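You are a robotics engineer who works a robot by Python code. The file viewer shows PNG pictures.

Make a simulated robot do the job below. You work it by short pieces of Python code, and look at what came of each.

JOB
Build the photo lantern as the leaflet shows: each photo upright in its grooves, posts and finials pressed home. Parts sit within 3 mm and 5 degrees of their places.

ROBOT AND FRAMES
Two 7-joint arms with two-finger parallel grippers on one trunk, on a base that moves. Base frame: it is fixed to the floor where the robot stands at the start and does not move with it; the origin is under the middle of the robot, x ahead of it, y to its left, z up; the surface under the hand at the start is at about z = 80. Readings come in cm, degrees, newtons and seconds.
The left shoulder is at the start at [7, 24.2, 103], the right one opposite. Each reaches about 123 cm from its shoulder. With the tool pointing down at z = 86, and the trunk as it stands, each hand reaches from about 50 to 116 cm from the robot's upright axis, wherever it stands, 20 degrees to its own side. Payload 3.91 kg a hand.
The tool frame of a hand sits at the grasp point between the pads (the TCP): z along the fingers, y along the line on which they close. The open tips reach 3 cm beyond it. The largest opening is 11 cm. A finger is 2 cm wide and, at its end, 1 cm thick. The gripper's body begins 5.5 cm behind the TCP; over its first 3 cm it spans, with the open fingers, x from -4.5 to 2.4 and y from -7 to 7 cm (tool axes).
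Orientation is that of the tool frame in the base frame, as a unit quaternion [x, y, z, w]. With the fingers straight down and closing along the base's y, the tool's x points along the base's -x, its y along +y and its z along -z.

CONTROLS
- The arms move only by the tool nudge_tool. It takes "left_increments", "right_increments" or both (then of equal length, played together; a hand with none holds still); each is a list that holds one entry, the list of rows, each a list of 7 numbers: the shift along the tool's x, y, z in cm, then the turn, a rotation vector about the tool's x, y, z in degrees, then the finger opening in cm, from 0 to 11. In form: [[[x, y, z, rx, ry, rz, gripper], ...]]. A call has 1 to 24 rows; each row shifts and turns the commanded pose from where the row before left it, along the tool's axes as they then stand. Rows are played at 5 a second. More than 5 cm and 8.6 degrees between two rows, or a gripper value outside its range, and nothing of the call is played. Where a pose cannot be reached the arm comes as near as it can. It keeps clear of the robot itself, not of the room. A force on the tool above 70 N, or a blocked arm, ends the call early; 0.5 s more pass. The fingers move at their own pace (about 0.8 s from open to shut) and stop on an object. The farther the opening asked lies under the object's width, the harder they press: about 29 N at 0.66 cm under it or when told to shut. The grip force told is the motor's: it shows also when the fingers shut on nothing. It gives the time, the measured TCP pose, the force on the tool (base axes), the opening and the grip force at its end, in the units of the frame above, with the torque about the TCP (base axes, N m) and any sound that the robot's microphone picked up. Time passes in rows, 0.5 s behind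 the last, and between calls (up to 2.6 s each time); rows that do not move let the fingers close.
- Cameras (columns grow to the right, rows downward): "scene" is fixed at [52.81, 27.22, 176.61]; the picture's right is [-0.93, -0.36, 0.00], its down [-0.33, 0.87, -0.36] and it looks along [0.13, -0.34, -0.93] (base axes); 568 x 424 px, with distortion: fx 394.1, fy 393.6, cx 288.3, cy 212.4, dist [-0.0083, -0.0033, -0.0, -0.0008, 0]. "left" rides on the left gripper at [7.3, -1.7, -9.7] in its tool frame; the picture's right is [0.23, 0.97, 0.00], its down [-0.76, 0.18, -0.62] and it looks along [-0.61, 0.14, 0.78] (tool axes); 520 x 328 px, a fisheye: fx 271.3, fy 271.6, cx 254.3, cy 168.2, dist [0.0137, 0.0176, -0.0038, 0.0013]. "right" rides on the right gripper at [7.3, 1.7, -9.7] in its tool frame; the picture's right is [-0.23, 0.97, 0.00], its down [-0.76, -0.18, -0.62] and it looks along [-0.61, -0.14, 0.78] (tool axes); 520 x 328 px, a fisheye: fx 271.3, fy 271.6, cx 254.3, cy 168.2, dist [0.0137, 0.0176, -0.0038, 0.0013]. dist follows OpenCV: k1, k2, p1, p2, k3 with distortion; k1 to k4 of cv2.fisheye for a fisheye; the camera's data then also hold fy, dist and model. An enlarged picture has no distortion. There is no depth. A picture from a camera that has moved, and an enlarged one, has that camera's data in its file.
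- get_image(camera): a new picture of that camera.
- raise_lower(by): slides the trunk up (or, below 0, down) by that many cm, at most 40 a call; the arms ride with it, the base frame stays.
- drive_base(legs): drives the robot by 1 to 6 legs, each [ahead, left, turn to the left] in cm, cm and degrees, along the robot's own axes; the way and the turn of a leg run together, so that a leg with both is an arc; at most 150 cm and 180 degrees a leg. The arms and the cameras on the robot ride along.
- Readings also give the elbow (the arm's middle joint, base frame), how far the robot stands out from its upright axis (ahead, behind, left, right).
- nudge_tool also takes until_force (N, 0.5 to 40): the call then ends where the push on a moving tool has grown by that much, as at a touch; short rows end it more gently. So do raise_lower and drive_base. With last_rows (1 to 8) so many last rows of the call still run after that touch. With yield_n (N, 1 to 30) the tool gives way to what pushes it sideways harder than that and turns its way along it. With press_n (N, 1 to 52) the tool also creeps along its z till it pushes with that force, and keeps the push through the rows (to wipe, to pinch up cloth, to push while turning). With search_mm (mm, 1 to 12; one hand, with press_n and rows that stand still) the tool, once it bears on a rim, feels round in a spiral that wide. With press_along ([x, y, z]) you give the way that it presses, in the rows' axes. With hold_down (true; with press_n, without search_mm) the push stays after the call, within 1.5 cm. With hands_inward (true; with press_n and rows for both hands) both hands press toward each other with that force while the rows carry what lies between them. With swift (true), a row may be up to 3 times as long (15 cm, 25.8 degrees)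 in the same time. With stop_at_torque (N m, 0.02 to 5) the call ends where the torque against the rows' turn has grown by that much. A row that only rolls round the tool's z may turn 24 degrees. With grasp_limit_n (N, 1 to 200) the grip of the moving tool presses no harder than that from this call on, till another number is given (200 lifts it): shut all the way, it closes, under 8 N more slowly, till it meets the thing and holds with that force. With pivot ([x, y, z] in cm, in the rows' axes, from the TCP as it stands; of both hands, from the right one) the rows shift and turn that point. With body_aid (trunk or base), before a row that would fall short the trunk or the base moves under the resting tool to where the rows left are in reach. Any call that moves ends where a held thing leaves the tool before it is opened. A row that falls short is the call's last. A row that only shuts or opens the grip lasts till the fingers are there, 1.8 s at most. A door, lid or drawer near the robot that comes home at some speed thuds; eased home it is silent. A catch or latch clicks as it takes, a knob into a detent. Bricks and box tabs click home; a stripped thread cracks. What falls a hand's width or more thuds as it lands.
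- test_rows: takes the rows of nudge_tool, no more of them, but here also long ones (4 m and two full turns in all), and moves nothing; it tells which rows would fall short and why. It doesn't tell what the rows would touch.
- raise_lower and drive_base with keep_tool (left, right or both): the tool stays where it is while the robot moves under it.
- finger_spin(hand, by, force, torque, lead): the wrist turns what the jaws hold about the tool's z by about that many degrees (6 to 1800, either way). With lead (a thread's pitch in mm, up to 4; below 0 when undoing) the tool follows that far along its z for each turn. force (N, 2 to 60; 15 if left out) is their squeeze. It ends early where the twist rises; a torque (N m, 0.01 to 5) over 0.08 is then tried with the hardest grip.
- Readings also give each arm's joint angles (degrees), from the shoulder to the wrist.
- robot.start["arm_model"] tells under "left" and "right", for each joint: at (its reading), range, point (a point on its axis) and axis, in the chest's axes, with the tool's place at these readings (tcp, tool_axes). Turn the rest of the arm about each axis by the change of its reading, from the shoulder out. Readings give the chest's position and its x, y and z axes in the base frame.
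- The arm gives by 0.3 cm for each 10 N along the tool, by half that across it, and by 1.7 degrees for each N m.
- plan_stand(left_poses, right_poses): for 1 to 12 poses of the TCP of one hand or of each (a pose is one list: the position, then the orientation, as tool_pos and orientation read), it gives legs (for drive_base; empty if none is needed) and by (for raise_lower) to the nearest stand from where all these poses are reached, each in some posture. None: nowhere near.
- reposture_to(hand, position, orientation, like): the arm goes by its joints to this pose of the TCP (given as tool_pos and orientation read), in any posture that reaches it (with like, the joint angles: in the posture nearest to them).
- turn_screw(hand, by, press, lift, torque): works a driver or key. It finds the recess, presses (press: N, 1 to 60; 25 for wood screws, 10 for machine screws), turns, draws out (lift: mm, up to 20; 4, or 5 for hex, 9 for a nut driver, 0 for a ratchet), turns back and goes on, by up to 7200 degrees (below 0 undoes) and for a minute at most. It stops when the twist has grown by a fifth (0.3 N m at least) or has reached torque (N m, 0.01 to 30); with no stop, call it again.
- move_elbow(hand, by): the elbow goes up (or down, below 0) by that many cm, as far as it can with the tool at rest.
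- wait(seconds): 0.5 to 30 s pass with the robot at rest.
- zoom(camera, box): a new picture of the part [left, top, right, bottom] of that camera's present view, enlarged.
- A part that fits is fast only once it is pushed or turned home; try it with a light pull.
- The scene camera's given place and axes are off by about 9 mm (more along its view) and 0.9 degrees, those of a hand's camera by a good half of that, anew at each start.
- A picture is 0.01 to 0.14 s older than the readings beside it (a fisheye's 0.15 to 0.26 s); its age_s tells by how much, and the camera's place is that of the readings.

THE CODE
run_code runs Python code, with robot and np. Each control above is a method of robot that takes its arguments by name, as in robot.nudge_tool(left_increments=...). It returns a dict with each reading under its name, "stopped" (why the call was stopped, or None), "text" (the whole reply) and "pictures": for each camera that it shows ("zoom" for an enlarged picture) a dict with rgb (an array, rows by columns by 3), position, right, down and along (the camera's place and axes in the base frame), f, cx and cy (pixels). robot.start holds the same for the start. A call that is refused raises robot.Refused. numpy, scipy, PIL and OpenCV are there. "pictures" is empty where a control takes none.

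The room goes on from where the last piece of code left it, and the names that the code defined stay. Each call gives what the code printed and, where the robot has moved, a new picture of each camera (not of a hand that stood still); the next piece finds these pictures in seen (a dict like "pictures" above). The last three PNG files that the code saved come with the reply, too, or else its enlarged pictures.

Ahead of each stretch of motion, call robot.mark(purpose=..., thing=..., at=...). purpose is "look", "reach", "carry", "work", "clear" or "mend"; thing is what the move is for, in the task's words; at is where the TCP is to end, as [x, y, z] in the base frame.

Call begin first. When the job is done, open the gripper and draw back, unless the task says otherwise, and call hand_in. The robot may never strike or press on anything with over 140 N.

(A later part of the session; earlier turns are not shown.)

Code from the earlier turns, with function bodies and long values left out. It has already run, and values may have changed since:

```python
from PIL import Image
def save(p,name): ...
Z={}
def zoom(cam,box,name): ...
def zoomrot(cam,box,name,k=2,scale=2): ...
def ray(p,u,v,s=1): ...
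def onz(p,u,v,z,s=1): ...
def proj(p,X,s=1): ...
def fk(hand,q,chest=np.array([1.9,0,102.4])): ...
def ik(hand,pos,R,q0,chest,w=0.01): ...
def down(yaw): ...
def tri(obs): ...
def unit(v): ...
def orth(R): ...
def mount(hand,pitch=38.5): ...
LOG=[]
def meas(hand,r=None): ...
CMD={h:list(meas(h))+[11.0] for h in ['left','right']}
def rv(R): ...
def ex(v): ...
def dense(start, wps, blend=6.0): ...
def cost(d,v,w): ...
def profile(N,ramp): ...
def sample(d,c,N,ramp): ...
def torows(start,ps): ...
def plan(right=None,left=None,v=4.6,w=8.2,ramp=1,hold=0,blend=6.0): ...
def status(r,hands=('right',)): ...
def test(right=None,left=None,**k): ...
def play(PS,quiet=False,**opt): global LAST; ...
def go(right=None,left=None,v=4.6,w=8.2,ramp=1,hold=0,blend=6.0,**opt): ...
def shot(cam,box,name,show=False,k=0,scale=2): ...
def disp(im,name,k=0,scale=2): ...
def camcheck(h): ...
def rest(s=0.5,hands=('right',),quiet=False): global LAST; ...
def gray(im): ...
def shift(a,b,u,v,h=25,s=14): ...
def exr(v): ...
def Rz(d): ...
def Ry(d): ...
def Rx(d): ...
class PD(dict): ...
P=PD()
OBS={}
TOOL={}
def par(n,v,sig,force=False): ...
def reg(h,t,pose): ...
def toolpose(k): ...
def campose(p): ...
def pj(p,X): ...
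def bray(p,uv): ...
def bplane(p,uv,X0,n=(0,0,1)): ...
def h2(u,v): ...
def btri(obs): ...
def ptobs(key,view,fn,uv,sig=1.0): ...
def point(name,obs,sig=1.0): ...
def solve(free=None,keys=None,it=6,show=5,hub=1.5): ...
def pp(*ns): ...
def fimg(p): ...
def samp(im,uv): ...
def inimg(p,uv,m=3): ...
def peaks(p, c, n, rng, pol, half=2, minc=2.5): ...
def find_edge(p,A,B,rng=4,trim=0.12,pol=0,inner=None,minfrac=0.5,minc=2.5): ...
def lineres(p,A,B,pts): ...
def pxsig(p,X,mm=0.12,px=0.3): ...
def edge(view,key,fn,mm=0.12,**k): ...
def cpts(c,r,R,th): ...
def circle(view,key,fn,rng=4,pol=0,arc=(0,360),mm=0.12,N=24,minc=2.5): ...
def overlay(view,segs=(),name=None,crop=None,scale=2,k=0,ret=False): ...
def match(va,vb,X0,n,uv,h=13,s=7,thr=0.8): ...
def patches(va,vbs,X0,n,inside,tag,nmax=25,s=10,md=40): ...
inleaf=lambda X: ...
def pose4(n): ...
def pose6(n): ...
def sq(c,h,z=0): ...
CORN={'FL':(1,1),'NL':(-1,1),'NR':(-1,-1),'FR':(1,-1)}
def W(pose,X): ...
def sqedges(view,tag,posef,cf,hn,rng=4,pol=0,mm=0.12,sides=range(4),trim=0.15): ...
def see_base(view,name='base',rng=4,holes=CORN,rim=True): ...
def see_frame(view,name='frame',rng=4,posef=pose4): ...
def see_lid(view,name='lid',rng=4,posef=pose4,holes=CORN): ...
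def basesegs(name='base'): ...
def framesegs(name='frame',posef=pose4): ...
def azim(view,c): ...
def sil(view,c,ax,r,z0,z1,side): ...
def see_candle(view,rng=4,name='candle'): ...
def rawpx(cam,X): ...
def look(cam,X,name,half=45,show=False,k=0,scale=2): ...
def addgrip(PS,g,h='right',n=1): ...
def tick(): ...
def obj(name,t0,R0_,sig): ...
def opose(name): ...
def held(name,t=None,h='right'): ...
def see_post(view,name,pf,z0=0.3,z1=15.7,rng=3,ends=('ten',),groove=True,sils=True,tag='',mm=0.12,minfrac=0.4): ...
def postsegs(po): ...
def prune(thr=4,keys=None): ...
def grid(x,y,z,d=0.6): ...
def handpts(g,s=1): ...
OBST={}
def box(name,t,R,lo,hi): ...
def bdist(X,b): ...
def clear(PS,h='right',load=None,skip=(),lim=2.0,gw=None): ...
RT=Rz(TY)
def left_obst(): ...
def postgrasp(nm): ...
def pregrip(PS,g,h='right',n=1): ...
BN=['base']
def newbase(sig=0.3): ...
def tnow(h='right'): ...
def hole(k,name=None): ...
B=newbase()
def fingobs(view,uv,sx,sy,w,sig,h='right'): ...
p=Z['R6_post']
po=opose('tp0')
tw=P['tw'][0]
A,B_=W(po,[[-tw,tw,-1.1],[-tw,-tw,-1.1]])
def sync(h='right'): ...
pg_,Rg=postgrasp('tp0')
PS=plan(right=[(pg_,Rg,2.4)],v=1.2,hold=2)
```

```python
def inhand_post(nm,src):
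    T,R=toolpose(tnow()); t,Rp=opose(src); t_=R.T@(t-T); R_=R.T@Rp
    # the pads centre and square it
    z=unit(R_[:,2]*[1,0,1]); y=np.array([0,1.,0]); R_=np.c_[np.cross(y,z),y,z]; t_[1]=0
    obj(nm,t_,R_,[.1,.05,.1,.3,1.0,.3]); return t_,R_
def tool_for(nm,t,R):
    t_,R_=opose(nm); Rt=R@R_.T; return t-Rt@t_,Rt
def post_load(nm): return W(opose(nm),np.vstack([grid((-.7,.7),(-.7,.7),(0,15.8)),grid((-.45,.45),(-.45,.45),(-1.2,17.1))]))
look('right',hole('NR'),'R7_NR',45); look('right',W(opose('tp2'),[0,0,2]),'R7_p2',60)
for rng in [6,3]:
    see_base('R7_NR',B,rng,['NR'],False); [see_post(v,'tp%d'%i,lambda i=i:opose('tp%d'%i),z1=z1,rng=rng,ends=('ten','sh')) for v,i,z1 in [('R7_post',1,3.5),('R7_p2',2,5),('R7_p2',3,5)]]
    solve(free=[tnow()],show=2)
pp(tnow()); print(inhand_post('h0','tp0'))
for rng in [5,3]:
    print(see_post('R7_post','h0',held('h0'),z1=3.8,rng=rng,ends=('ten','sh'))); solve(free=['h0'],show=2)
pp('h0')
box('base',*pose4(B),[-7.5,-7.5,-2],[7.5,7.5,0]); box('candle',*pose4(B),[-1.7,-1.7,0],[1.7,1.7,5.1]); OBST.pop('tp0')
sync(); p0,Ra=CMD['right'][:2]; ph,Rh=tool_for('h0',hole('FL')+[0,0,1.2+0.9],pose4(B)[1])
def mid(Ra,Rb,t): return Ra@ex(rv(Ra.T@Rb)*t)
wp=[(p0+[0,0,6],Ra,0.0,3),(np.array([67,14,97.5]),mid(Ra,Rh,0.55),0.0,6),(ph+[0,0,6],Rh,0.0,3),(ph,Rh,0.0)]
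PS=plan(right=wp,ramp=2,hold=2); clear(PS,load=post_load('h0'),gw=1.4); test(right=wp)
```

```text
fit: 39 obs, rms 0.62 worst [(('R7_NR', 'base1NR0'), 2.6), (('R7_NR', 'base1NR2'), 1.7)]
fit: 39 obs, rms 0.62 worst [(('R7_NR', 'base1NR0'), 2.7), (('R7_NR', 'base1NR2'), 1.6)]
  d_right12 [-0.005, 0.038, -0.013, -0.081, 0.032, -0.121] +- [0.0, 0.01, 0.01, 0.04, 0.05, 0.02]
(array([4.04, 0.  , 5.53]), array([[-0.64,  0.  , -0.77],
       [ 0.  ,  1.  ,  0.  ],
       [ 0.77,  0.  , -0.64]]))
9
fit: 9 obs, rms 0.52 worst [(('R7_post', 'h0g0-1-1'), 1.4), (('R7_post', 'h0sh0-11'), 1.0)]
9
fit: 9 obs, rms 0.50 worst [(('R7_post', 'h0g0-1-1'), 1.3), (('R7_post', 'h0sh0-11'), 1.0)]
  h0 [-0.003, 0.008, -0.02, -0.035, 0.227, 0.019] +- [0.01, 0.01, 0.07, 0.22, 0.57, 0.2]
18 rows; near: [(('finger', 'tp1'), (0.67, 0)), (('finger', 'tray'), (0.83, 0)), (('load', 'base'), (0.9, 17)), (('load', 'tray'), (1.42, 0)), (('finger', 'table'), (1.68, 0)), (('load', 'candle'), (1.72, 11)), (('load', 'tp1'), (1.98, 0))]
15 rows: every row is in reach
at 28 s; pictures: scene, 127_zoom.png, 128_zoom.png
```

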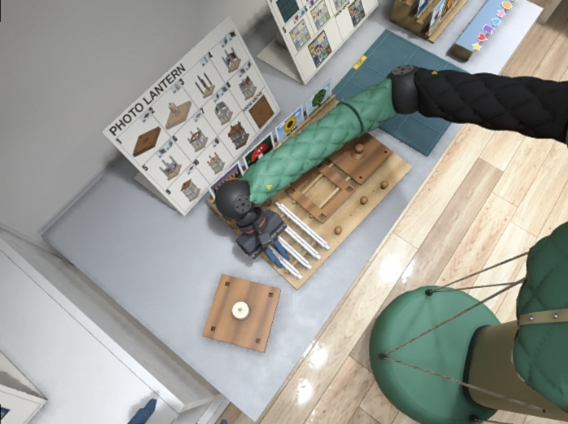

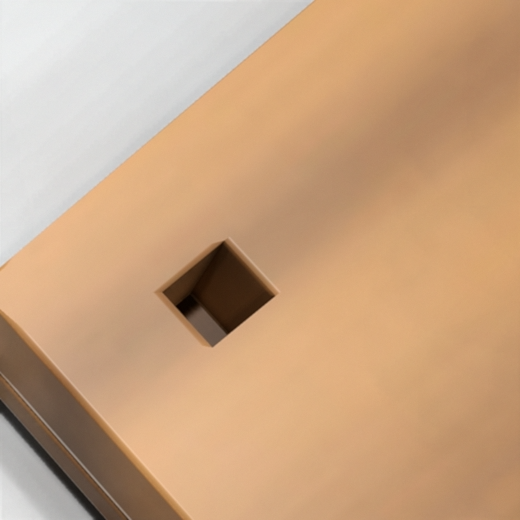

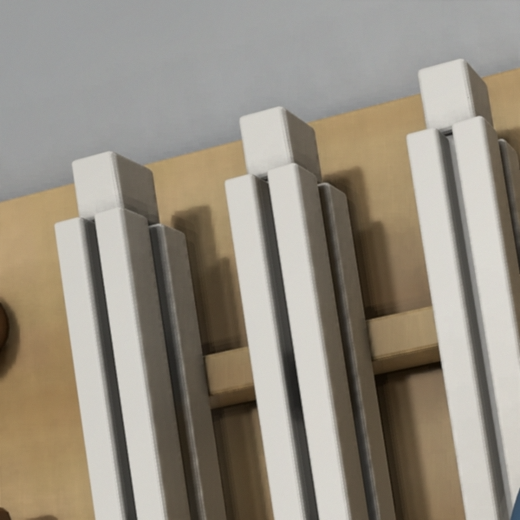

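```python
def nopic(): disp(np.zeros((4,4,3),np.uint8),'none',scale=1)
wp[1]=(np.array([67.5,14,98.5]),mid(Ra,Rh,0.55),0.0,6)
robot.mark(purpose='carry',thing='post 1',at=(ph-[0,0,2.1]).tolist())
r=go(right=wp,ramp=2,hold=2); rest(1.0); tick()
look('right',hole('FL')+[0,0,2],'R8_post',60,True); look('left',hole('FL')+[0,0,2],'L8_lo',30,True,k=2); look('left',hole('FL')+[0,0,15],'L8_hi',40,True,k=2,scale=1)
```

```text
t=32.3 r p=[71.66 25.26 91.1 ] dp=[ 0.07 -0.03  0.16] dr=[ 0.21 -0.06 -0.07] F=[0.5, 1.1, -0.1] T=[0.0, 0.01, 0.04] w=1.34 g=29.4 q=[77, 5, -104, 100, -157, 83, -79]  | right joints allow a turn about the tool's z of: [260.0, -130.0]
t=33.3 r p=[71.65 25.26 91.1 ] dp=[ 0.06 -0.03  0.16] dr=[ 0.21 -0.06 -0.07] F=[1.0, 0.1, 0.0] T=[0.01, 0.01, -0.01] w=1.34 g=29.4 q=[77, 5, -104, 100, -157, 83, -79]
at 33 s; pictures: scene, right, R8_post.png, L8_lo.png, L8_hi.png
```

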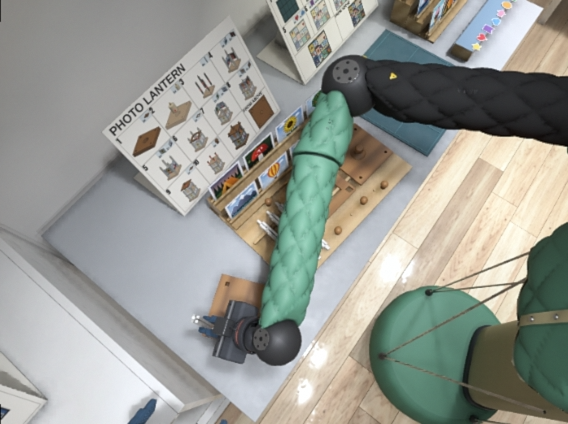

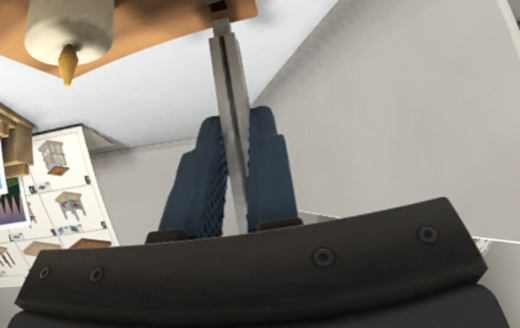

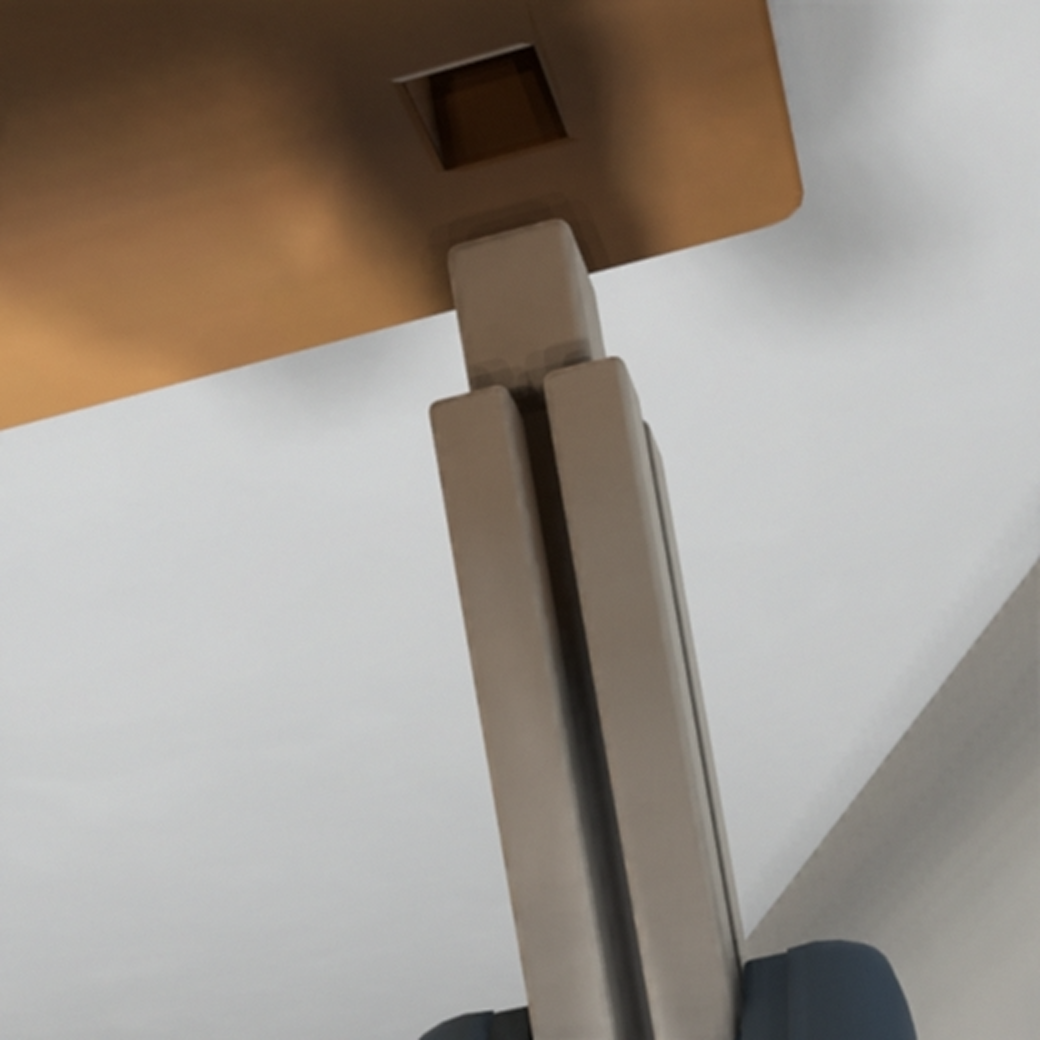

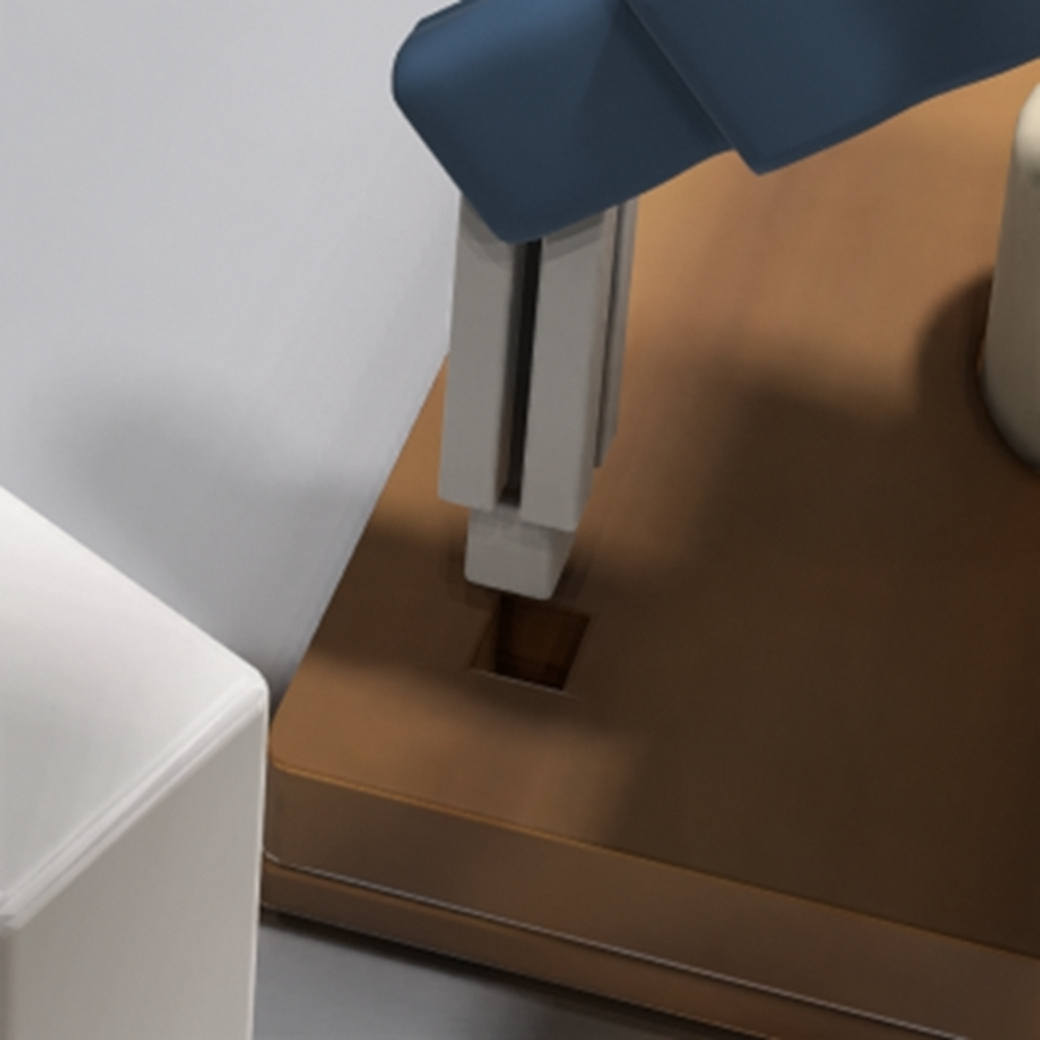

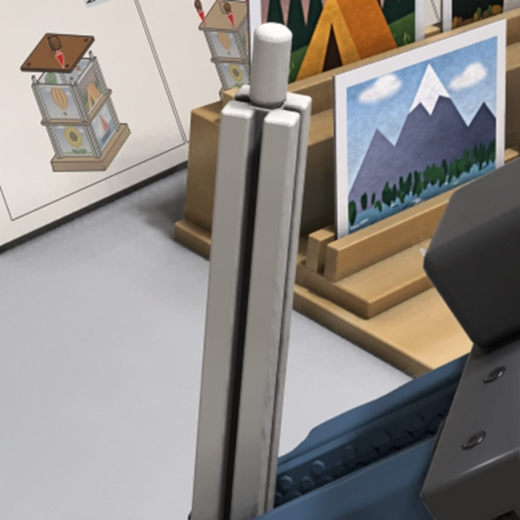

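```python
look('left',pose4(B)[0],'L8_base',55); look('right',hole('FR'),'R8_FR',45); look('scene',hole('FL')+[0,0,18],'S8_top',47)
def report_post(pf,k):
    t,R=pf(); tip=t-R[:,2]*1.2; Rb=pose4(BN[-1])[1]
    print('tip-hole (base axes of plate)',Rb.T@(tip-hole(k)),'lean/turn',rv(Rb.T@R))
hp=held('h0')
for rng in [7,3]:
    print(see_base('L8_base',B,rng/2+1,rim=False),see_base('R8_post',B,rng*1.5,['FL'],False),see_base('L8_lo',B,rng,['FL'],False),see_base('R8_FR',B,rng,['FR'],False),
      see_post('R8_post','h0',hp,z1=3.8,rng=rng,ends=('ten','sh')),see_post('L8_lo','h0',hp,z1=3.5,rng=rng,ends=('ten','sh')),see_post('L8_hi','h0',hp,z0=9,z1=15.5,rng=rng,ends=('pin',)))
    solve(show=4); report_post(hp,'FL')
pp('right','left',B,'h0',tnow(),tnow('left'))
Image.fromarray(np.hstack([overlay('R8_post',postsegs(hp())+basesegs(B),crop=(160,0,360,260),k=2,ret=True),overlay('L8_lo',postsegs(hp())+basesegs(B),crop=(160,140,360,400),k=2,ret=True),overlay('L8_hi',postsegs(hp()),crop=(160,260,360,520),k=2,ret=True)])).save('ov.png')
```

```text
7 3 4 0 9 4 1
fit: 528 obs, rms 0.65 worst [(('R8_post', 'h0s11'), 4.5), (('Lbase', 'baseFL2'), 3.9), (('S6_base', 'base1NL0'), 3.1), (('S_base', 'baseNL0'), 3.1)]
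tip-hole (base axes of plate) [0.19 0.03 1.02] lean/turn [ 0.24 -0.37 -0.08]
7 4 4 0 9 8 1
fit: 533 obs, rms 0.63 worst [(('Lbase', 'baseFL2'), 3.9), (('S6_base', 'base1NL0'), 3.2), (('S_base', 'baseNL0'), 3.1), (('R3_lid', 'lidNR'), 3.0)]
tip-hole (base axes of plate) [0.2  0.03 1.02] lean/turn [ 0.16 -0.39 -0.07]
  right [-0.628, 0.492, 0.608, -0.129, 0.461, -0.359] +- [0.03, 0.02, 0.03, 0.04, 0.04, 0.04]
  left [0.287, -0.222, -0.334, -0.757, -0.221, 0.175] +- [0.04, 0.04, 0.05, 0.05, 0.05, 0.04]
  base1 [68.444, 19.444, 82.186, 6.756] +- [0.03, 0.02, 0.03, 0.04]
  h0 [-0.004, 0.005, 0.056, -0.015, -0.05, -0.025] +- [0.03, 0.02, 0.04, 0.17, 0.1, 0.16]
  d_right14 [0.029, 0.034, -0.018, 0.01, -0.026, -0.007] +- [0.03, 0.02, 0.03, 0.07, 0.07, 0.07]
  d_left14 [-0.002, -0.034, -0.04, 0.005, 0.017, -0.005] +- [0.03, 0.03, 0.03, 0.06, 0.05, 0.05]
at 33 s; pictures: ov.png
```

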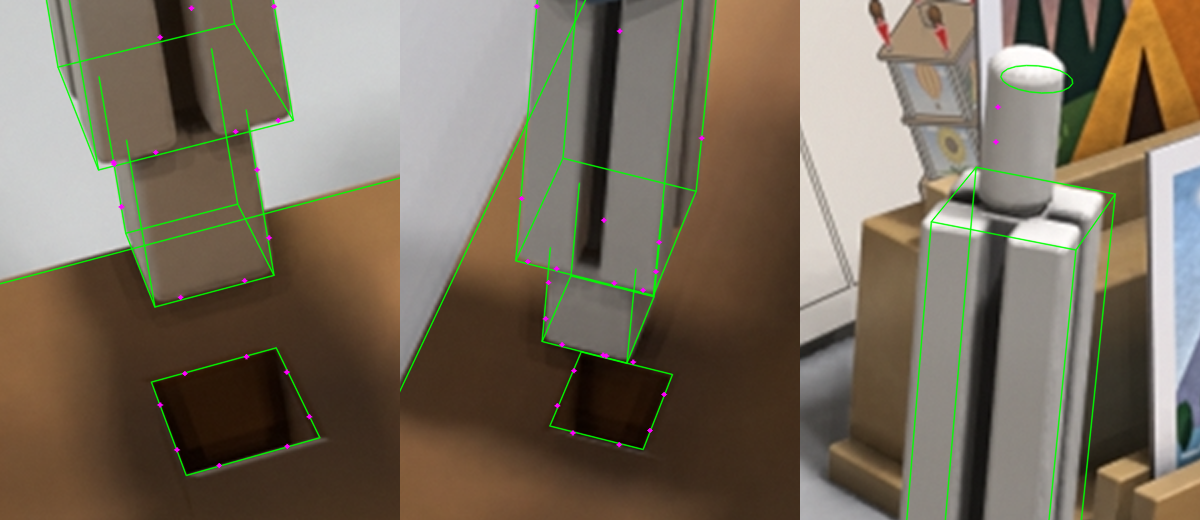

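```python
def drop(f):
    for k in list(OBS):
        if f(k): OBS.pop(k)
drop(lambda k:k[0] in('R7_post','L8_hi') and k[1].startswith('h0'))
par('pinL',1.5,.2,True)
def see_top(view,name,pf,rng=3,mm=0.15):
    # the outline of the post's top, from above
    n=0; t,R=pf(); c=(campose(Z[view])[0]-t)@R
    for ax in (0,1):
        for s in (1,-1):
            if s*c[ax]>0.7: continue      # only sides that face away give a silhouette
            for e in (1,-1):
                def fn(ax=ax,s=s,e=e):
                    o=[]
                    for b in (0.18,0.66):
                        v=np.zeros(3); v[ax]=s*(P['pw'][0]-0.008); v[1-ax]=e*b; v[2]=P['pL'][0]-0.03; o.append(v)
                    return tuple(W(pf(),o))
                n+=edge(view,name+'T%d%d%d'%(ax,s,e),fn,rng=rng,trim=0.0,mm=mm)
    return n
for rng in [11,5,3]:
    print(see_post('L8_hi','h0',hp,z0=9,z1=15.5,rng=rng,ends=('pin',) if rng<6 else ()),see_post('R8_post','h0',hp,z1=3.8,rng=min(rng,5),ends=('ten','sh')),see_post('L8_lo','h0',hp,z1=3.5,rng=min(rng,5),ends=('ten','sh')))
    solve(free=['h0',tnow(),tnow('left')],show=3); report_post(hp,'FL')
print(see_top('S8_top','h0',hp)); solve(show=3); report_post(hp,'FL'); pp('h0')
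u=pj(Z['S8_top'],W(hp(),[0,0,16])).astype(int)
Image.fromarray(np.hstack([overlay('S8_top',postsegs(hp()),crop=(u[0]-43,u[1]-43,u[0]+43,u[1]+43),scale=6,ret=True),overlay('L8_hi',postsegs(hp()),crop=(160,262,360,520),k=2,ret=True)])).save('ov.png')
```

```text
3 9 8
fit: 35 obs, rms 0.65 worst [(('L8_lo', 'base1FL2'), 2.1), (('R8_post', 'h0g0-1-1'), 1.5), (('R8_post', 'h0ts-1-1'), 1.3)]
tip-hole (base axes of plate) [0.19 0.02 1.01] lean/turn [ 0.17 -0.03 -0.12]
4 9 8
fit: 36 obs, rms 0.85 worst [(('R8_post', 'h0s11'), 3.0), (('R8_post', 'h0g0-1-1'), 2.3), (('L8_lo', 'base1FL2'), 2.1)]
tip-hole (base axes of plate) [0.19 0.02 1.01] lean/turn [ 0.41  0.   -0.43]
5 9 8
fit: 37 obs, rms 0.89 worst [(('R8_post', 'h0s11'), 3.1), (('R8_post', 'h0g0-1-1'), 2.3), (('L8_lo', 'base1FL2'), 2.1)]
tip-hole (base axes of plate) [0.19 0.02 1.01] lean/turn [ 0.4   0.03 -0.4 ]
4
fit: 532 obs, rms 0.64 worst [(('Lbase', 'baseFL2'), 3.9), (('S6_base', 'base1NL0'), 3.1), (('S_base', 'baseNL0'), 3.1)]
tip-hole (base axes of plate) [0.19 0.02 1.01] lean/turn [ 0.32  0.02 -0.45]
  h0 [-0.01, -0.01, 0.083, 0.149, 0.349, 0.356] +- [0.03, 0.02, 0.04, 0.17, 0.08, 0.15]
at 33 s; pictures: ov.png
```

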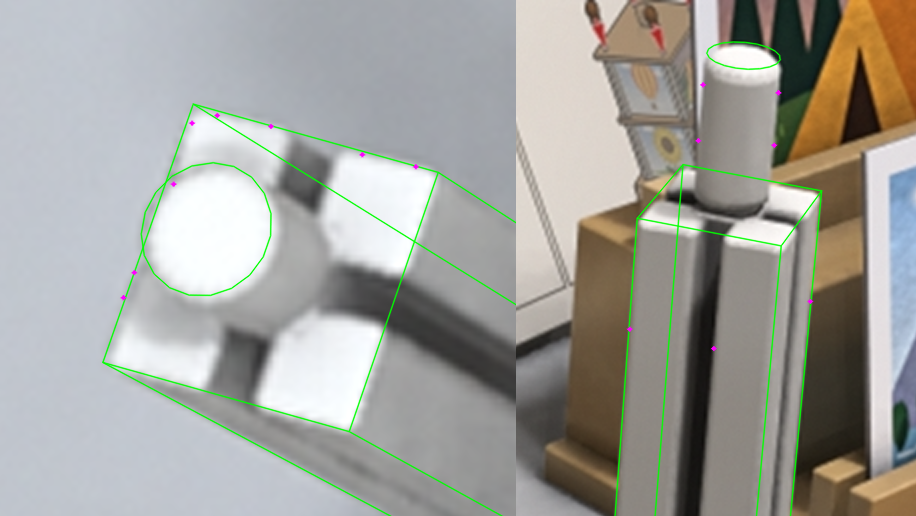

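```python
def aim_post(nm,k,hgt,v=0.6,**opt):
    sync(); p,R=tool_for(nm,hole(k)+[0,0,1.2+hgt],pose4(BN[-1])[1])
    return go(right=[(p,R,0.0)],v=v,hold=2,**opt)
def measure_post(nm,k,hi=False,rngs=(5,3),show=True,z1=3.5):
    tick(); T=len(LOG); hp=held(nm); Bn=BN[-1]; t,R=hp()
    look('right',t-R[:,2]*0.3,'R%d_post'%T,60); look('left',t,'L%d_lo'%T,30); look('left',pose4(Bn)[0],'L%d_base'%T,55)
    if hi: look('left',t+R[:,2]*13,'L%d_hi'%T,40)
    for j,rng in enumerate(rngs):
        c=[see_base('L%d_base'%T,Bn,rng/2+1,HOLES,rim=False),see_base('R%d_post'%T,Bn,rng*1.5,[k],False),see_base('L%d_lo'%T,Bn,rng,[k],False),
           see_post('R%d_post'%T,nm,hp,z1=3.8,rng=rng,ends=('ten','sh')),see_post('L%d_lo'%T,nm,hp,z1=z1,rng=rng,ends=('ten','sh'))]
        if hi: c.append(see_post('L%d_hi'%T,nm,hp,z0=9,z1=15.5,rng=[11,4,3][j],ends=('pin',) if j else ()))
        res=solve(free=[nm,tnow(),tnow('left')],show=None)
    print(c,'worst',sorted([(round(float(abs(v).max()),1),kk) for kk,v in res.items() if Z[kk[0]]['t']==T])[-3:]); report_post(hp,k)
    if show:
        ims=[]
        for v,hw in (('R%d_post'%T,110),('L%d_lo'%T,110)):
            u=np.clip(pj(Z[v],t-R[:,2]*0.7),hw,520-hw).astype(int)
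            ims.append(overlay(v,postsegs(hp())+basesegs(Bn),crop=(u[0]-hw,u[1]-hw,u[0]+hw,u[1]+hw),k=2,ret=True))
        Image.fromarray(np.hstack(ims)).save('ov.png')
    else: nopic()
HOLES=['FR','NL','NR','FL']
r=aim_post('h0','FL',0.3); rest(); measure_post('h0','FL')
```

```text
t=34.3 r p=[71.51 25.33 90.34] dp=[ 0.04  0.04 -0.04] dr=[-0.17  0.15  0.09] F=[-0.4, 0.2, -1.0] T=[0.0, 0.0, -0.03] w=1.34 g=28.9 q=[79, 5, -106, 100, -156, 82, -78]  | right joints allow a turn about the tool's z of: [260.0, -130.0]
t=34.8 r p=[71.53 25.33 90.34] dp=[ 0.06  0.04 -0.04] dr=[-0.17  0.15  0.09] F=[-0.4, 0.5, -0.3] T=[-0.01, 0.04, 0.02] w=1.34 g=28.7 q=[79, 5, -106, 100, -156, 82, -78]  
[7, 2, 2, 9, 8] worst [(1.7, ('L16_base', 'base1FL1')), (2.0, ('R16_post', 'h0g0-1-1')), (6.6, ('L16_base', 'base1FL2'))]
tip-hole (base axes of plate) [-0.    0.01  0.19] lean/turn [-0.14  0.16  0.15]
at 35 s; pictures: scene, right, ov.png
```

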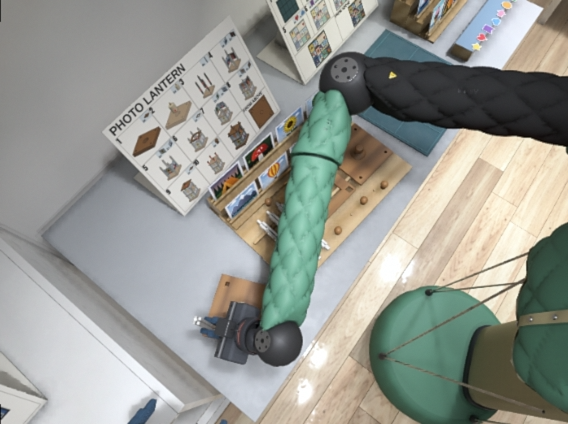

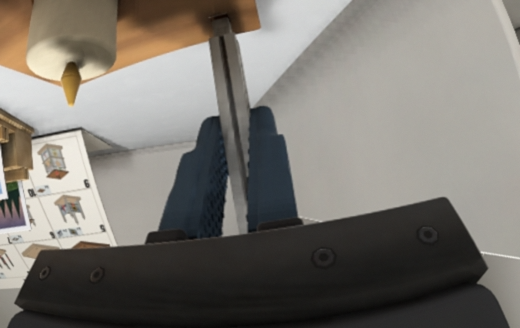

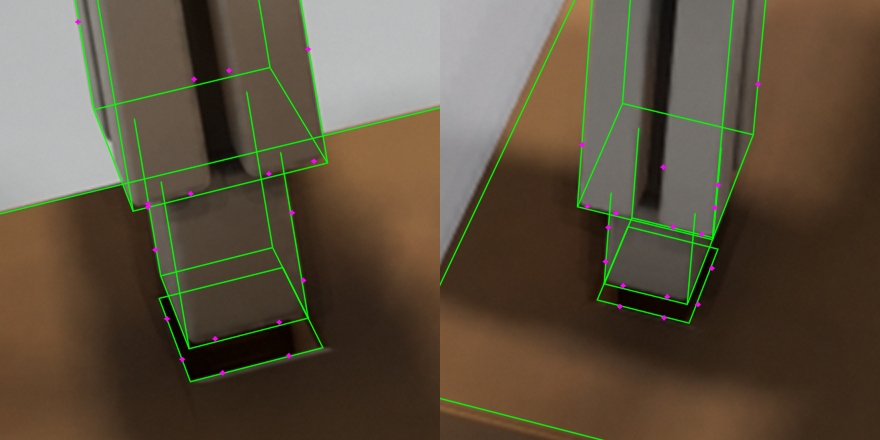

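```python
robot.mark(purpose='work',thing='post 1',at=(meas('right')[0]-[0,0,1.4]).tolist())
r=aim_post('h0','FL',-1.45,v=0.2,until_force=6); rest()
tick(); hp=held('h0'); report_post(hp,'FL')
look('right',hole('FL')+[0,0,1],'a',40); look('left',hole('FL'),'b',20)
Image.fromarray(np.hstack([np.rot90(Z[k]['rgb'],2) for k in 'ab'])).save('ov.png')
```

```text
t=37.4 r p=[71.47 25.2  89.01] dp=[-0.   -0.09  0.38] dr=[0.04 0.06 0.01] F=[2.2, -1.9, 4.8] T=[0.08, -0.02, -0.04] w=1.34 g=29.2 q=[78, 4, -107, 99, -157, 82, -77]  | right joints allow a turn about the tool's z of: [260.0, -130.0] / heard: snap
t=37.9 r p=[71.47 25.2  89.01] dp=[-0.   -0.09  0.38] dr=[0.04 0.06 0.01] F=[1.3, -1.6, 4.8] T=[0.09, 0.0, 0.02] w=1.34 g=28.8 q=[78, 4, -107, 99, -157, 82, -77]  
tip-hole (base axes of plate) [-0.02 -0.08 -1.07] lean/turn [0.05 0.05 0.01]
at 38 s; pictures: scene, right, ov.png
```

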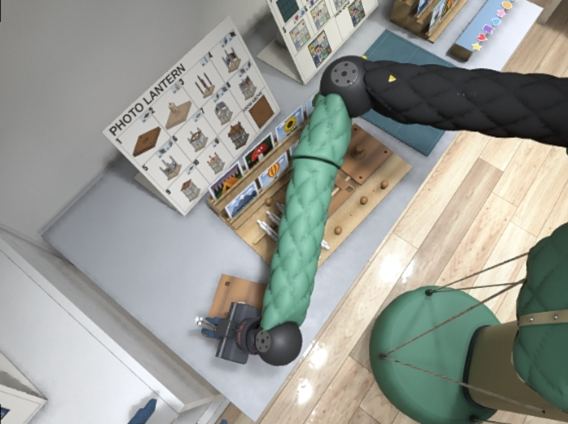

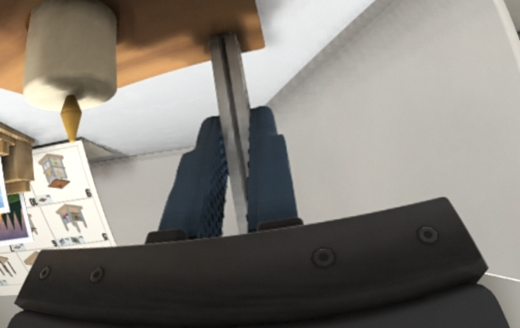

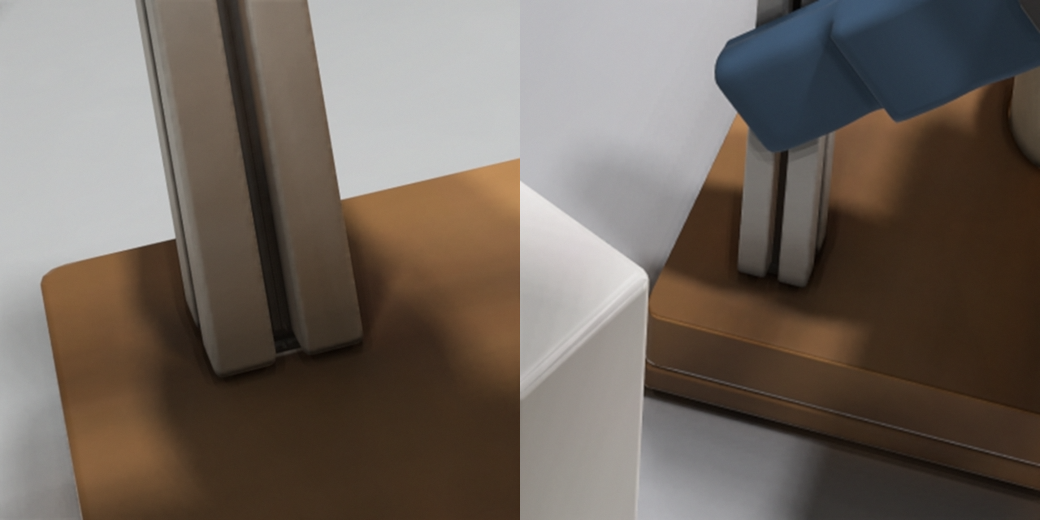

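```python
def measure_seated(nm,k,z1=3.5,show=True):
    T=len(LOG); Bn=newbase(); wn='post'+k
    obj(wn,hole(k),pose4(Bn)[1],[.3,.3,.3,2,2,2]); pf=lambda: opose(wn)
    look('right',hole(k)+[0,0,1],'R%d_post'%T,60); look('left',hole(k),'L%d_lo'%T,30); look('left',pose4(Bn)[0],'L%d_base'%T,55); look('left',hole(k)+[0,0,13],'L%d_hi'%T,40)
    look('left',W(opose('tp3'),[0,0,8]),'L%d_tray'%T,40)
    for j,rng in enumerate((7,4,3)):
        c=[see_base('L%d_base'%T,Bn,rng/2+1,HOLES,rim=False),see_outline('L%d_base'%T,Bn,rng/2+1),see_outline('R%d_post'%T,Bn,rng*1.5),
           see_post('R%d_post'%T,wn,pf,z1=3.8,rng=rng,ends=('sh',)),see_post('L%d_lo'%T,wn,pf,z1=z1,rng=rng,ends=('sh',)),see_post('L%d_hi'%T,wn,pf,z0=9,z1=15.5,rng=[11,4,3][j],ends=('pin',) if j else ())]
        res=solve(free=[wn,Bn,tnow(),tnow('left')],show=None)
    Rb=pose4(Bn)[1]; t,R=pf()
    print(c,'base',P[Bn],'shoulder-hole',Rb.T@(t-hole(k)),'lean/turn',rv(Rb.T@R))
    if show:
        ims=[]
        for v,hw,X in (('R%d_post'%T,110,t),('L%d_lo'%T,110,t),('L%d_hi'%T,110,t+R[:,2]*15.8)):
            u=np.clip(pj(Z[v],X),hw,520-hw).astype(int)
            ims.append(overlay(v,postsegs(pf())[:2]+basesegs(Bn)[-1:],crop=(u[0]-hw,u[1]-hw,u[0]+hw,u[1]+hw),k=2,ret=True))
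        Image.fromarray(np.hstack(ims)).save('ov.png')
def see_outline(view,name,rng=3,sides=range(4)):
    # top edges of the base that face away from the camera
    n=0; t,R=pose4(name); c=(campose(Z[view])[0]-t)@R
    for i,(ax,s) in enumerate([(1,1),(0,-1),(1,-1),(0,1)]):
        if s*c[ax]>7 or i not in sides: continue
        for j,(a,b) in enumerate([(0.04,0.5),(0.5,0.96)]):
            def fn(i=i,a=a,b=b):
                q=W(pose4(name),sq((0,0),P['bW'][0],-0.04)); return q[i]*(1-a)+q[i+1]*a,q[i]*(1-b)+q[i+1]*b
            n+=edge(view,name+'out%d%d'%(i,j),fn,rng=rng,trim=0.02,mm=0.2,pol=np.array([-0.15,0.4,0.9]),inner=t,minfrac=0.4)
    return n
print([see_outline(v,b,4) for v,b in [('S_base','base'),('S6_base','base1'),('L1_base','base'),('L6_base','base1'),('R8_post','base1')]]); solve(show=3); pp('bW')
HOLES.remove('FL'); measure_seated('h0','FL')
```

```text
Traceback (most recent call last):
  File "code44", line 27, in see_outline
    n+=edge(view,name+'out%d%d'%(i,j),fn,rng=rng,trim=0.02,mm=0.2,pol=np.array([-0.15,0.4,0.9]),inner=t,minfrac=0.4)
       ~~~~^^^^^^^^^^^^^^^^^^^^^^^^^^^^^^^^^^^^^^^^^^^^^^^^^^^^^^^^^^^^^^^^^^^^^^^^^^^^^^^^^^^^^^^^^^^^^^^^^^^^^^^^^
  File "code21", line 48, in edge
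    p=Z[view]; A,B=fn(); pts=find_edge(p,A,B,**k); OBS.pop((view,key),None); DRAW.pop((view,key),None)
                             ~~~~~~~~~^^^^^^^^^^^
  File "code21", line 31, in find_edge
    s,c=s[k],c[k]; o,ok=peaks(p,c,np.tile(n,(len(c),1)),rng,pol,half=1 if L<40 else 3,minc=minc)
                        ~~~~~^^^^^^^^^^^^^^^^^^^^^^^^^^^^^^^^^^^^^^^^^^^^^^^^^^^^^^^^^^^^^^^^^^^
  File "code21", line 14, in peaks
    m=np.sqrt((D**2).mean(-1)) if not pol else (np.maximum(pol*D.mean(-1),0) if np.isscalar(pol) else np.maximum(D@unit(pol)/1.7,0))
                                      ^^^
ValueError: The truth value of an array with more than one element is ambiguous. Use a.any() or a.all()
at 38 s; pictures: none, as the robot has not moved
```

```python
def peaks(p,c,n,rng,pol,half=2,minc=2.5):
    s=np.arange(-rng-1,rng+1.01,0.25); t=np.c_[-n[:,1],n[:,0]]; k=np.arange(-half,half+1)
    G=c[:,None,None,:]+k[None,:,None,None]*t[:,None,None,:]+s[None,None,:,None]*n[:,None,None,:]
    V=samp(fimg(p),G.reshape(-1,len(s),2)).reshape(len(c),len(k),len(s),3).mean(1)
    D=(V[:,4:]-V[:,:-4]); ss=s[2:-2]
    if np.isscalar(pol): m=np.sqrt((D**2).mean(-1)) if pol==0 else np.maximum(pol*D.mean(-1),0)
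    else: m=np.maximum(D@unit(pol)/1.7,0)
    i=(m*np.exp(-0.5*(ss/(rng*0.9))**2)).argmax(1); out=np.zeros(len(c)); ok=np.zeros(len(c),bool)
    for j,ii in enumerate(i):
        while 0<ii<len(ss)-1 and m[j,ii+1]>m[j,ii]: ii+=1
        while 0<ii<len(ss)-1 and m[j,ii-1]>m[j,ii]: ii-=1
        if 0<ii<len(ss)-1 and m[j,ii]>minc:
            l,cc,r=m[j,ii-1:ii+2]; out[j]=ss[ii]+0.125*(l-r)/min(l-2*cc+r,-1e-9); ok[j]=True
    return out,ok
print([see_outline(v,b,4) for v,b in [('S_base','base'),('S6_base','base1'),('L1_base','base'),('L6_base','base1'),('R8_post','base1')]]); solve(show=3); pp('bW'); print(prune())
HOLES.remove('FL'); measure_seated('h0','FL')
```

```text
[4, 4, 6, 6, 1]
fit: 581 obs, rms 0.71 worst [(('L16_base', 'base1FL2'), 6.5), (('Lbase', 'baseFL2'), 3.8), (('R8_post', 'h0s11'), 3.6)]
  bW [7.537] +- [0.01]
1
[4, 3, 1, 6, 5, 5] base [68.47 19.42 82.21  6.94] shoulder-hole [ 0.04 -0.07 -0.03] lean/turn [-0.24 -0.06 -0.05]
at 38 s; pictures: ov.png
```

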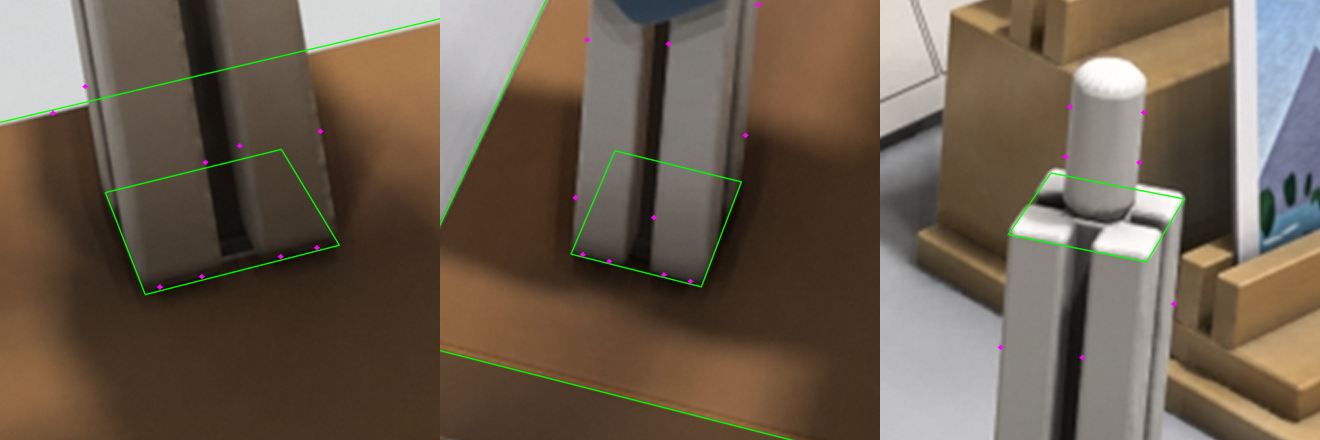

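```python
ZG=2.3; GO=2.2
def post_obst(k): box('post'+k,hole(k),pose4(BN[-1])[1],[-.7,-.7,0],[.7,.7,17.3])
def to_next_post(nm,via,run=False,label=''):
    sync(); p0,Ra=CMD['right'][:2]; pg_,Rg=postgrasp(nm)
    wp=[(p0-Ra[:,2]*5,Ra,2.6,2),(np.array(via,float),mid(Ra,Rg,0.4),2.6,6),(pg_+[0,0,7],mid(Ra,Rg,0.93),GO,3),(pg_+[0,0,2.6],Rg,GO)]
    PS=pregrip(plan(right=wp,ramp=2,hold=2),2.6)
    if not run: clear(PS); test(right=wp); return
    robot.mark(purpose='clear',thing='post',at=(p0-Ra[:,2]*5).tolist()); play({'right':PS['right'][:1]},quiet=True)
    robot.mark(purpose='reach',thing=label,at=pg_.tolist()); play({'right':PS['right'][1:]}); rest(quiet=True); tick()
post_obst('FL'); to_next_post('tp1',[65,14,95]); nopic()
```

```text
18 rows; near: [(('finger', 'postFL'), (0.48, 2)), (('finger', 'tp1'), (0.78, 17)), (('finger', 'tp2'), (0.88, 17)), (('finger', 'candle'), (1.76, 1))]
14 rows: every row is in reach
at 38 s; pictures: scene
```

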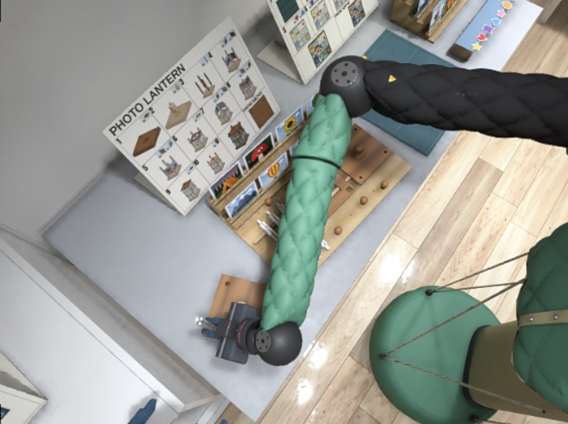

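```python
to_next_post('tp1',[65,14,95],True,'post 2')
def fit_at_tray(idx):
    T=len(LOG); nm='tp%d'%idx[0]
    look('right',W(opose(nm),[0,0,1.5]),'R%d_post'%T,70)
    for rng in [6,3]:
        c=[see_post('R%d_post'%T,'tp%d'%i,lambda i=i:opose('tp%d'%i),z1=6 if i==idx[0] else 3.5,rng=rng,ends=('ten','sh')) for i in idx]
        res=solve(free=[tnow()],keys=[k for k in OBS if k[0]=='R%d_post'%T],show=None)
    print(c,'max res',round(max(abs(v).max() for v in res.values()),1),'delta',P[tnow()])
def fit_base(posts,show=True):
    T=len(LOG); Bn=newbase()
    shot('scene',[195,277,290,348],'S%d_base'%T); look('left',pose4(Bn)[0],'L%d_base'%T,55)
    for k in posts: look('left',hole(k)+[0,0,12.5],'L%d_%s'%(T,k),45)
    for rng in [4,2.5]:
        c=[see_base('S%d_base'%T,Bn,rng,HOLES,rim=False),see_base('L%d_base'%T,Bn,rng,HOLES,rim=False),see_outline('S%d_base'%T,Bn,rng),see_outline('L%d_base'%T,Bn,rng)]
        res=solve(free=[Bn,tnow('left')],show=None)
    print(c,'base',P[Bn],P[tnow('left')])
    for k in posts:
        wn='post%s_%d'%(k,T); obj(wn,hole(k),pose4(Bn)[1],[.04,.04,.1,2,2,1]); pf=lambda wn=wn: opose(wn); POST[k]=wn
        for j,rng in enumerate((9,4,3)):
            c=[see_post('L%d_%s'%(T,k),wn,pf,z0=8,z1=15.5,rng=rng,ends=('pin',) if j else ()),see_post('L%d_base'%T,wn,pf,z1=6,rng=3,ends=('sh',)),see_top('S%d_base'%T,wn,pf,rng=min(rng,4)),see_post('S%d_base'%T,wn,pf,z0=1,z1=15,rng=3,ends=(),groove=False)]
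            solve(free=[wn],show=None)
        t,R=pf(); Rb=pose4(Bn)[1]; print(k,c,'shoulder-hole',Rb.T@(t-hole(k)),'top-hole',Rb.T@(t+R[:,2]*15.8-hole(k)),'lean/turn',rv(Rb.T@R))
    if show: overlay('S%d_base'%T,basesegs(Bn)+sum([postsegs(opose(POST[k]))[:2] for k in posts],[]),name='ov')
POST={}
fit_at_tray([1,2]); fit_base(['FL'])
```

```text
t=42.6 r p=[64.16  0.88 86.41] dp=[-0.21  0.   -0.49] dr=[-0.1  -0.15 -0.23] F=[-0.8, -0.4, -0.7] T=[0.01, 0.01, 0.01] w=2.23 g=0.1 q=[63, 30, -82, 96, -74, 88, -94]  | right joints allow a turn about the tool's z of: [300.0, -80.0]
[9, 8] max res 1.0 delta [-0.02 -0.01  0.04 -0.01  0.02  0.  ]
[12, 12, 4, 5] base [68.45 19.44 82.21  6.68] [ 0.   -0.    0.01  0.01 -0.01 -0.04]
FL [5, 5, 3, 2] shoulder-hole [ 0.02 -0.02  0.01] top-hole [ 0.03 -0.02 15.81] lean/turn [-0.01  0.01 -0.1 ]
at 43 s; pictures: scene, right, ov.png
```

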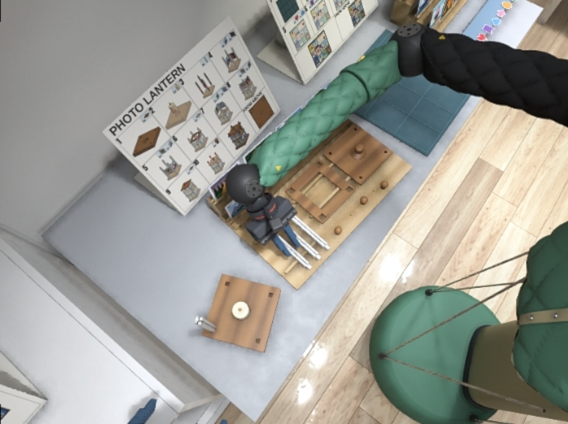

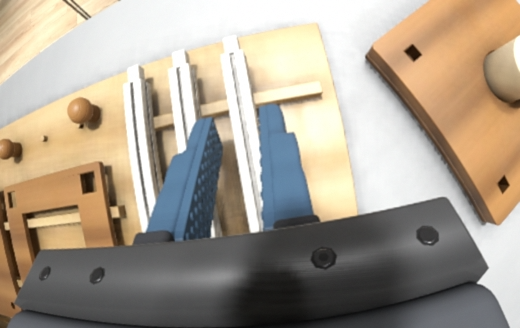

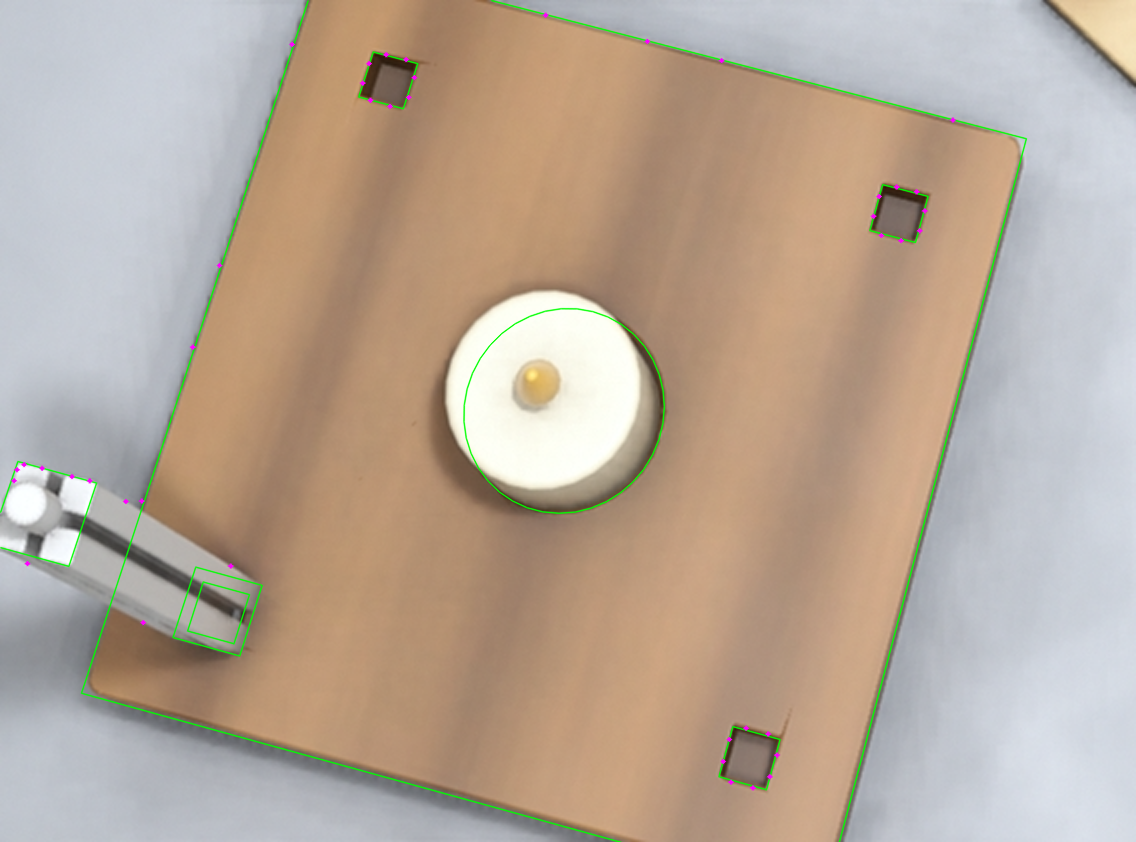

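```python
def grasp_post(i):
    nm='tp%d'%i; pg_,Rg=postgrasp(nm); sync()
    PS=plan(right=[(pg_,Rg,GO)],v=1.2,hold=2)
    r=play(addgrip(PS,0.0)); rest(quiet=True); tick(); OBST.pop(nm,None)
    inhand_post('h%d'%i,nm); T=len(LOG); look('right',W(opose(nm),[0,0,1.5]),'R%d_post'%T,70)
    for rng in [6,3]:
        c=see_post('R%d_post'%T,'h%d'%i,held('h%d'%i),z1=3.8,rng=rng,ends=('ten','sh')); solve(free=['h%d'%i],show=None)
    print(c,'in hand',P['h%d'%i]); drop(lambda k:k[0]=='R%d_post'%T)
def carry_post(i,k,via,run=False,lift=6,f=0.55):
    nm='h%d'%i; sync(); p0,Ra=CMD['right'][:2]; ph,Rh=tool_for(nm,hole(k)+[0,0,1.2+0.7],pose4(BN[-1])[1])
    wp=[(p0+[0,0,lift],Ra,0.0,3),(np.array(via,float),mid(Ra,Rh,f),0.0,6),(ph+[0,0,4.5],Rh,0.0,2.5),(ph,Rh,0.0)]
    PS=plan(right=wp,ramp=2,hold=2)
    if not run: clear(PS,load=post_load(nm),gw=1.4); test(right=wp); return
    robot.mark(purpose='carry',thing='post %d'%(i+1),at=(ph-[0,0,1.9]).tolist()); play(PS); rest(1.0,quiet=True)
grasp_post(1); carry_post(1,'FR',[67,7,96]); nopic()
```

```text
t=44.6 r p=[64.46  0.93 84.48] dp=[0.09 0.05 0.18] dr=[0.06 0.03 0.1 ] F=[0.5, 0.8, 1.0] T=[-0.03, 0.01, 0.0] w=1.30 g=29.1 q=[62, 29, -83, 94, -75, 88, -96]  | right joints allow a turn about the tool's z of: [300.0, -70.0]
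9 in hand [ 0.02  0.02 -0.05 -0.1   0.17  0.01]
17 rows; near: [(('load', 'base'), (0.71, 16)), (('finger', 'tp2'), (0.96, 0)), (('finger', 'tray'), (1.16, 0)), (('load', 'tray'), (1.5, 0))]
14 rows: every row is in reach
at 45 s; pictures: scene, right
```

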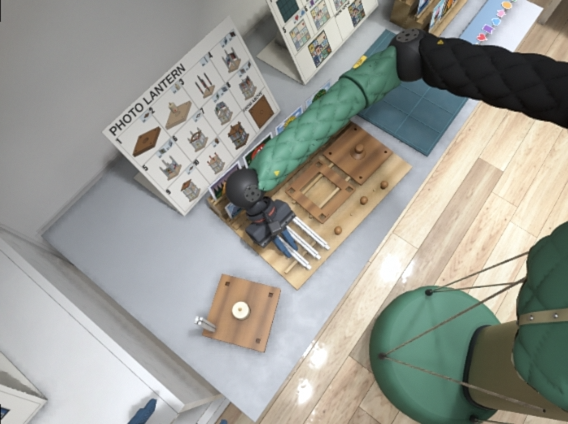

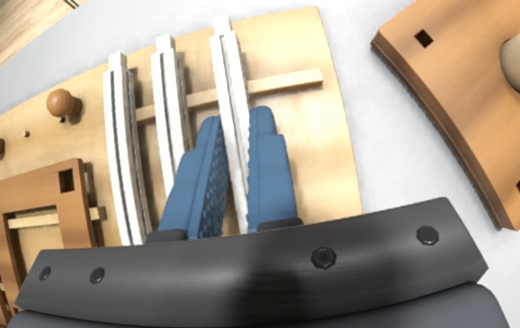

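```python
carry_post(1,'FR',[67,7,96],True); measure_post('h1','FR',hi=True,rngs=(7,4,3))
```

```text
t=48.6 r p=[72.71 14.5  91.03] dp=[0.14 0.04 0.01] dr=[-0.02  0.22  0.33] F=[-0.1, 0.0, -0.5] T=[-0.03, 0.01, -0.02] w=1.31 g=29.1 q=[77, 17, -104, 109, -159, 81, -82]  | right joints allow a turn about the tool's z of: [260.0, -130.0]
[12, 1, 4, 2, 2, 0] worst [(1.4, ('R25_post', 'h1ts11')), (2.4, ('L25_base', 'base3NR2')), (3.6, ('R25_post', 'h1s11'))]
tip-hole (base axes of plate) [0.21 0.   0.85] lean/turn [ 0.02 -0.05  0.23]
at 50 s; pictures: scene, right, ov.png
```

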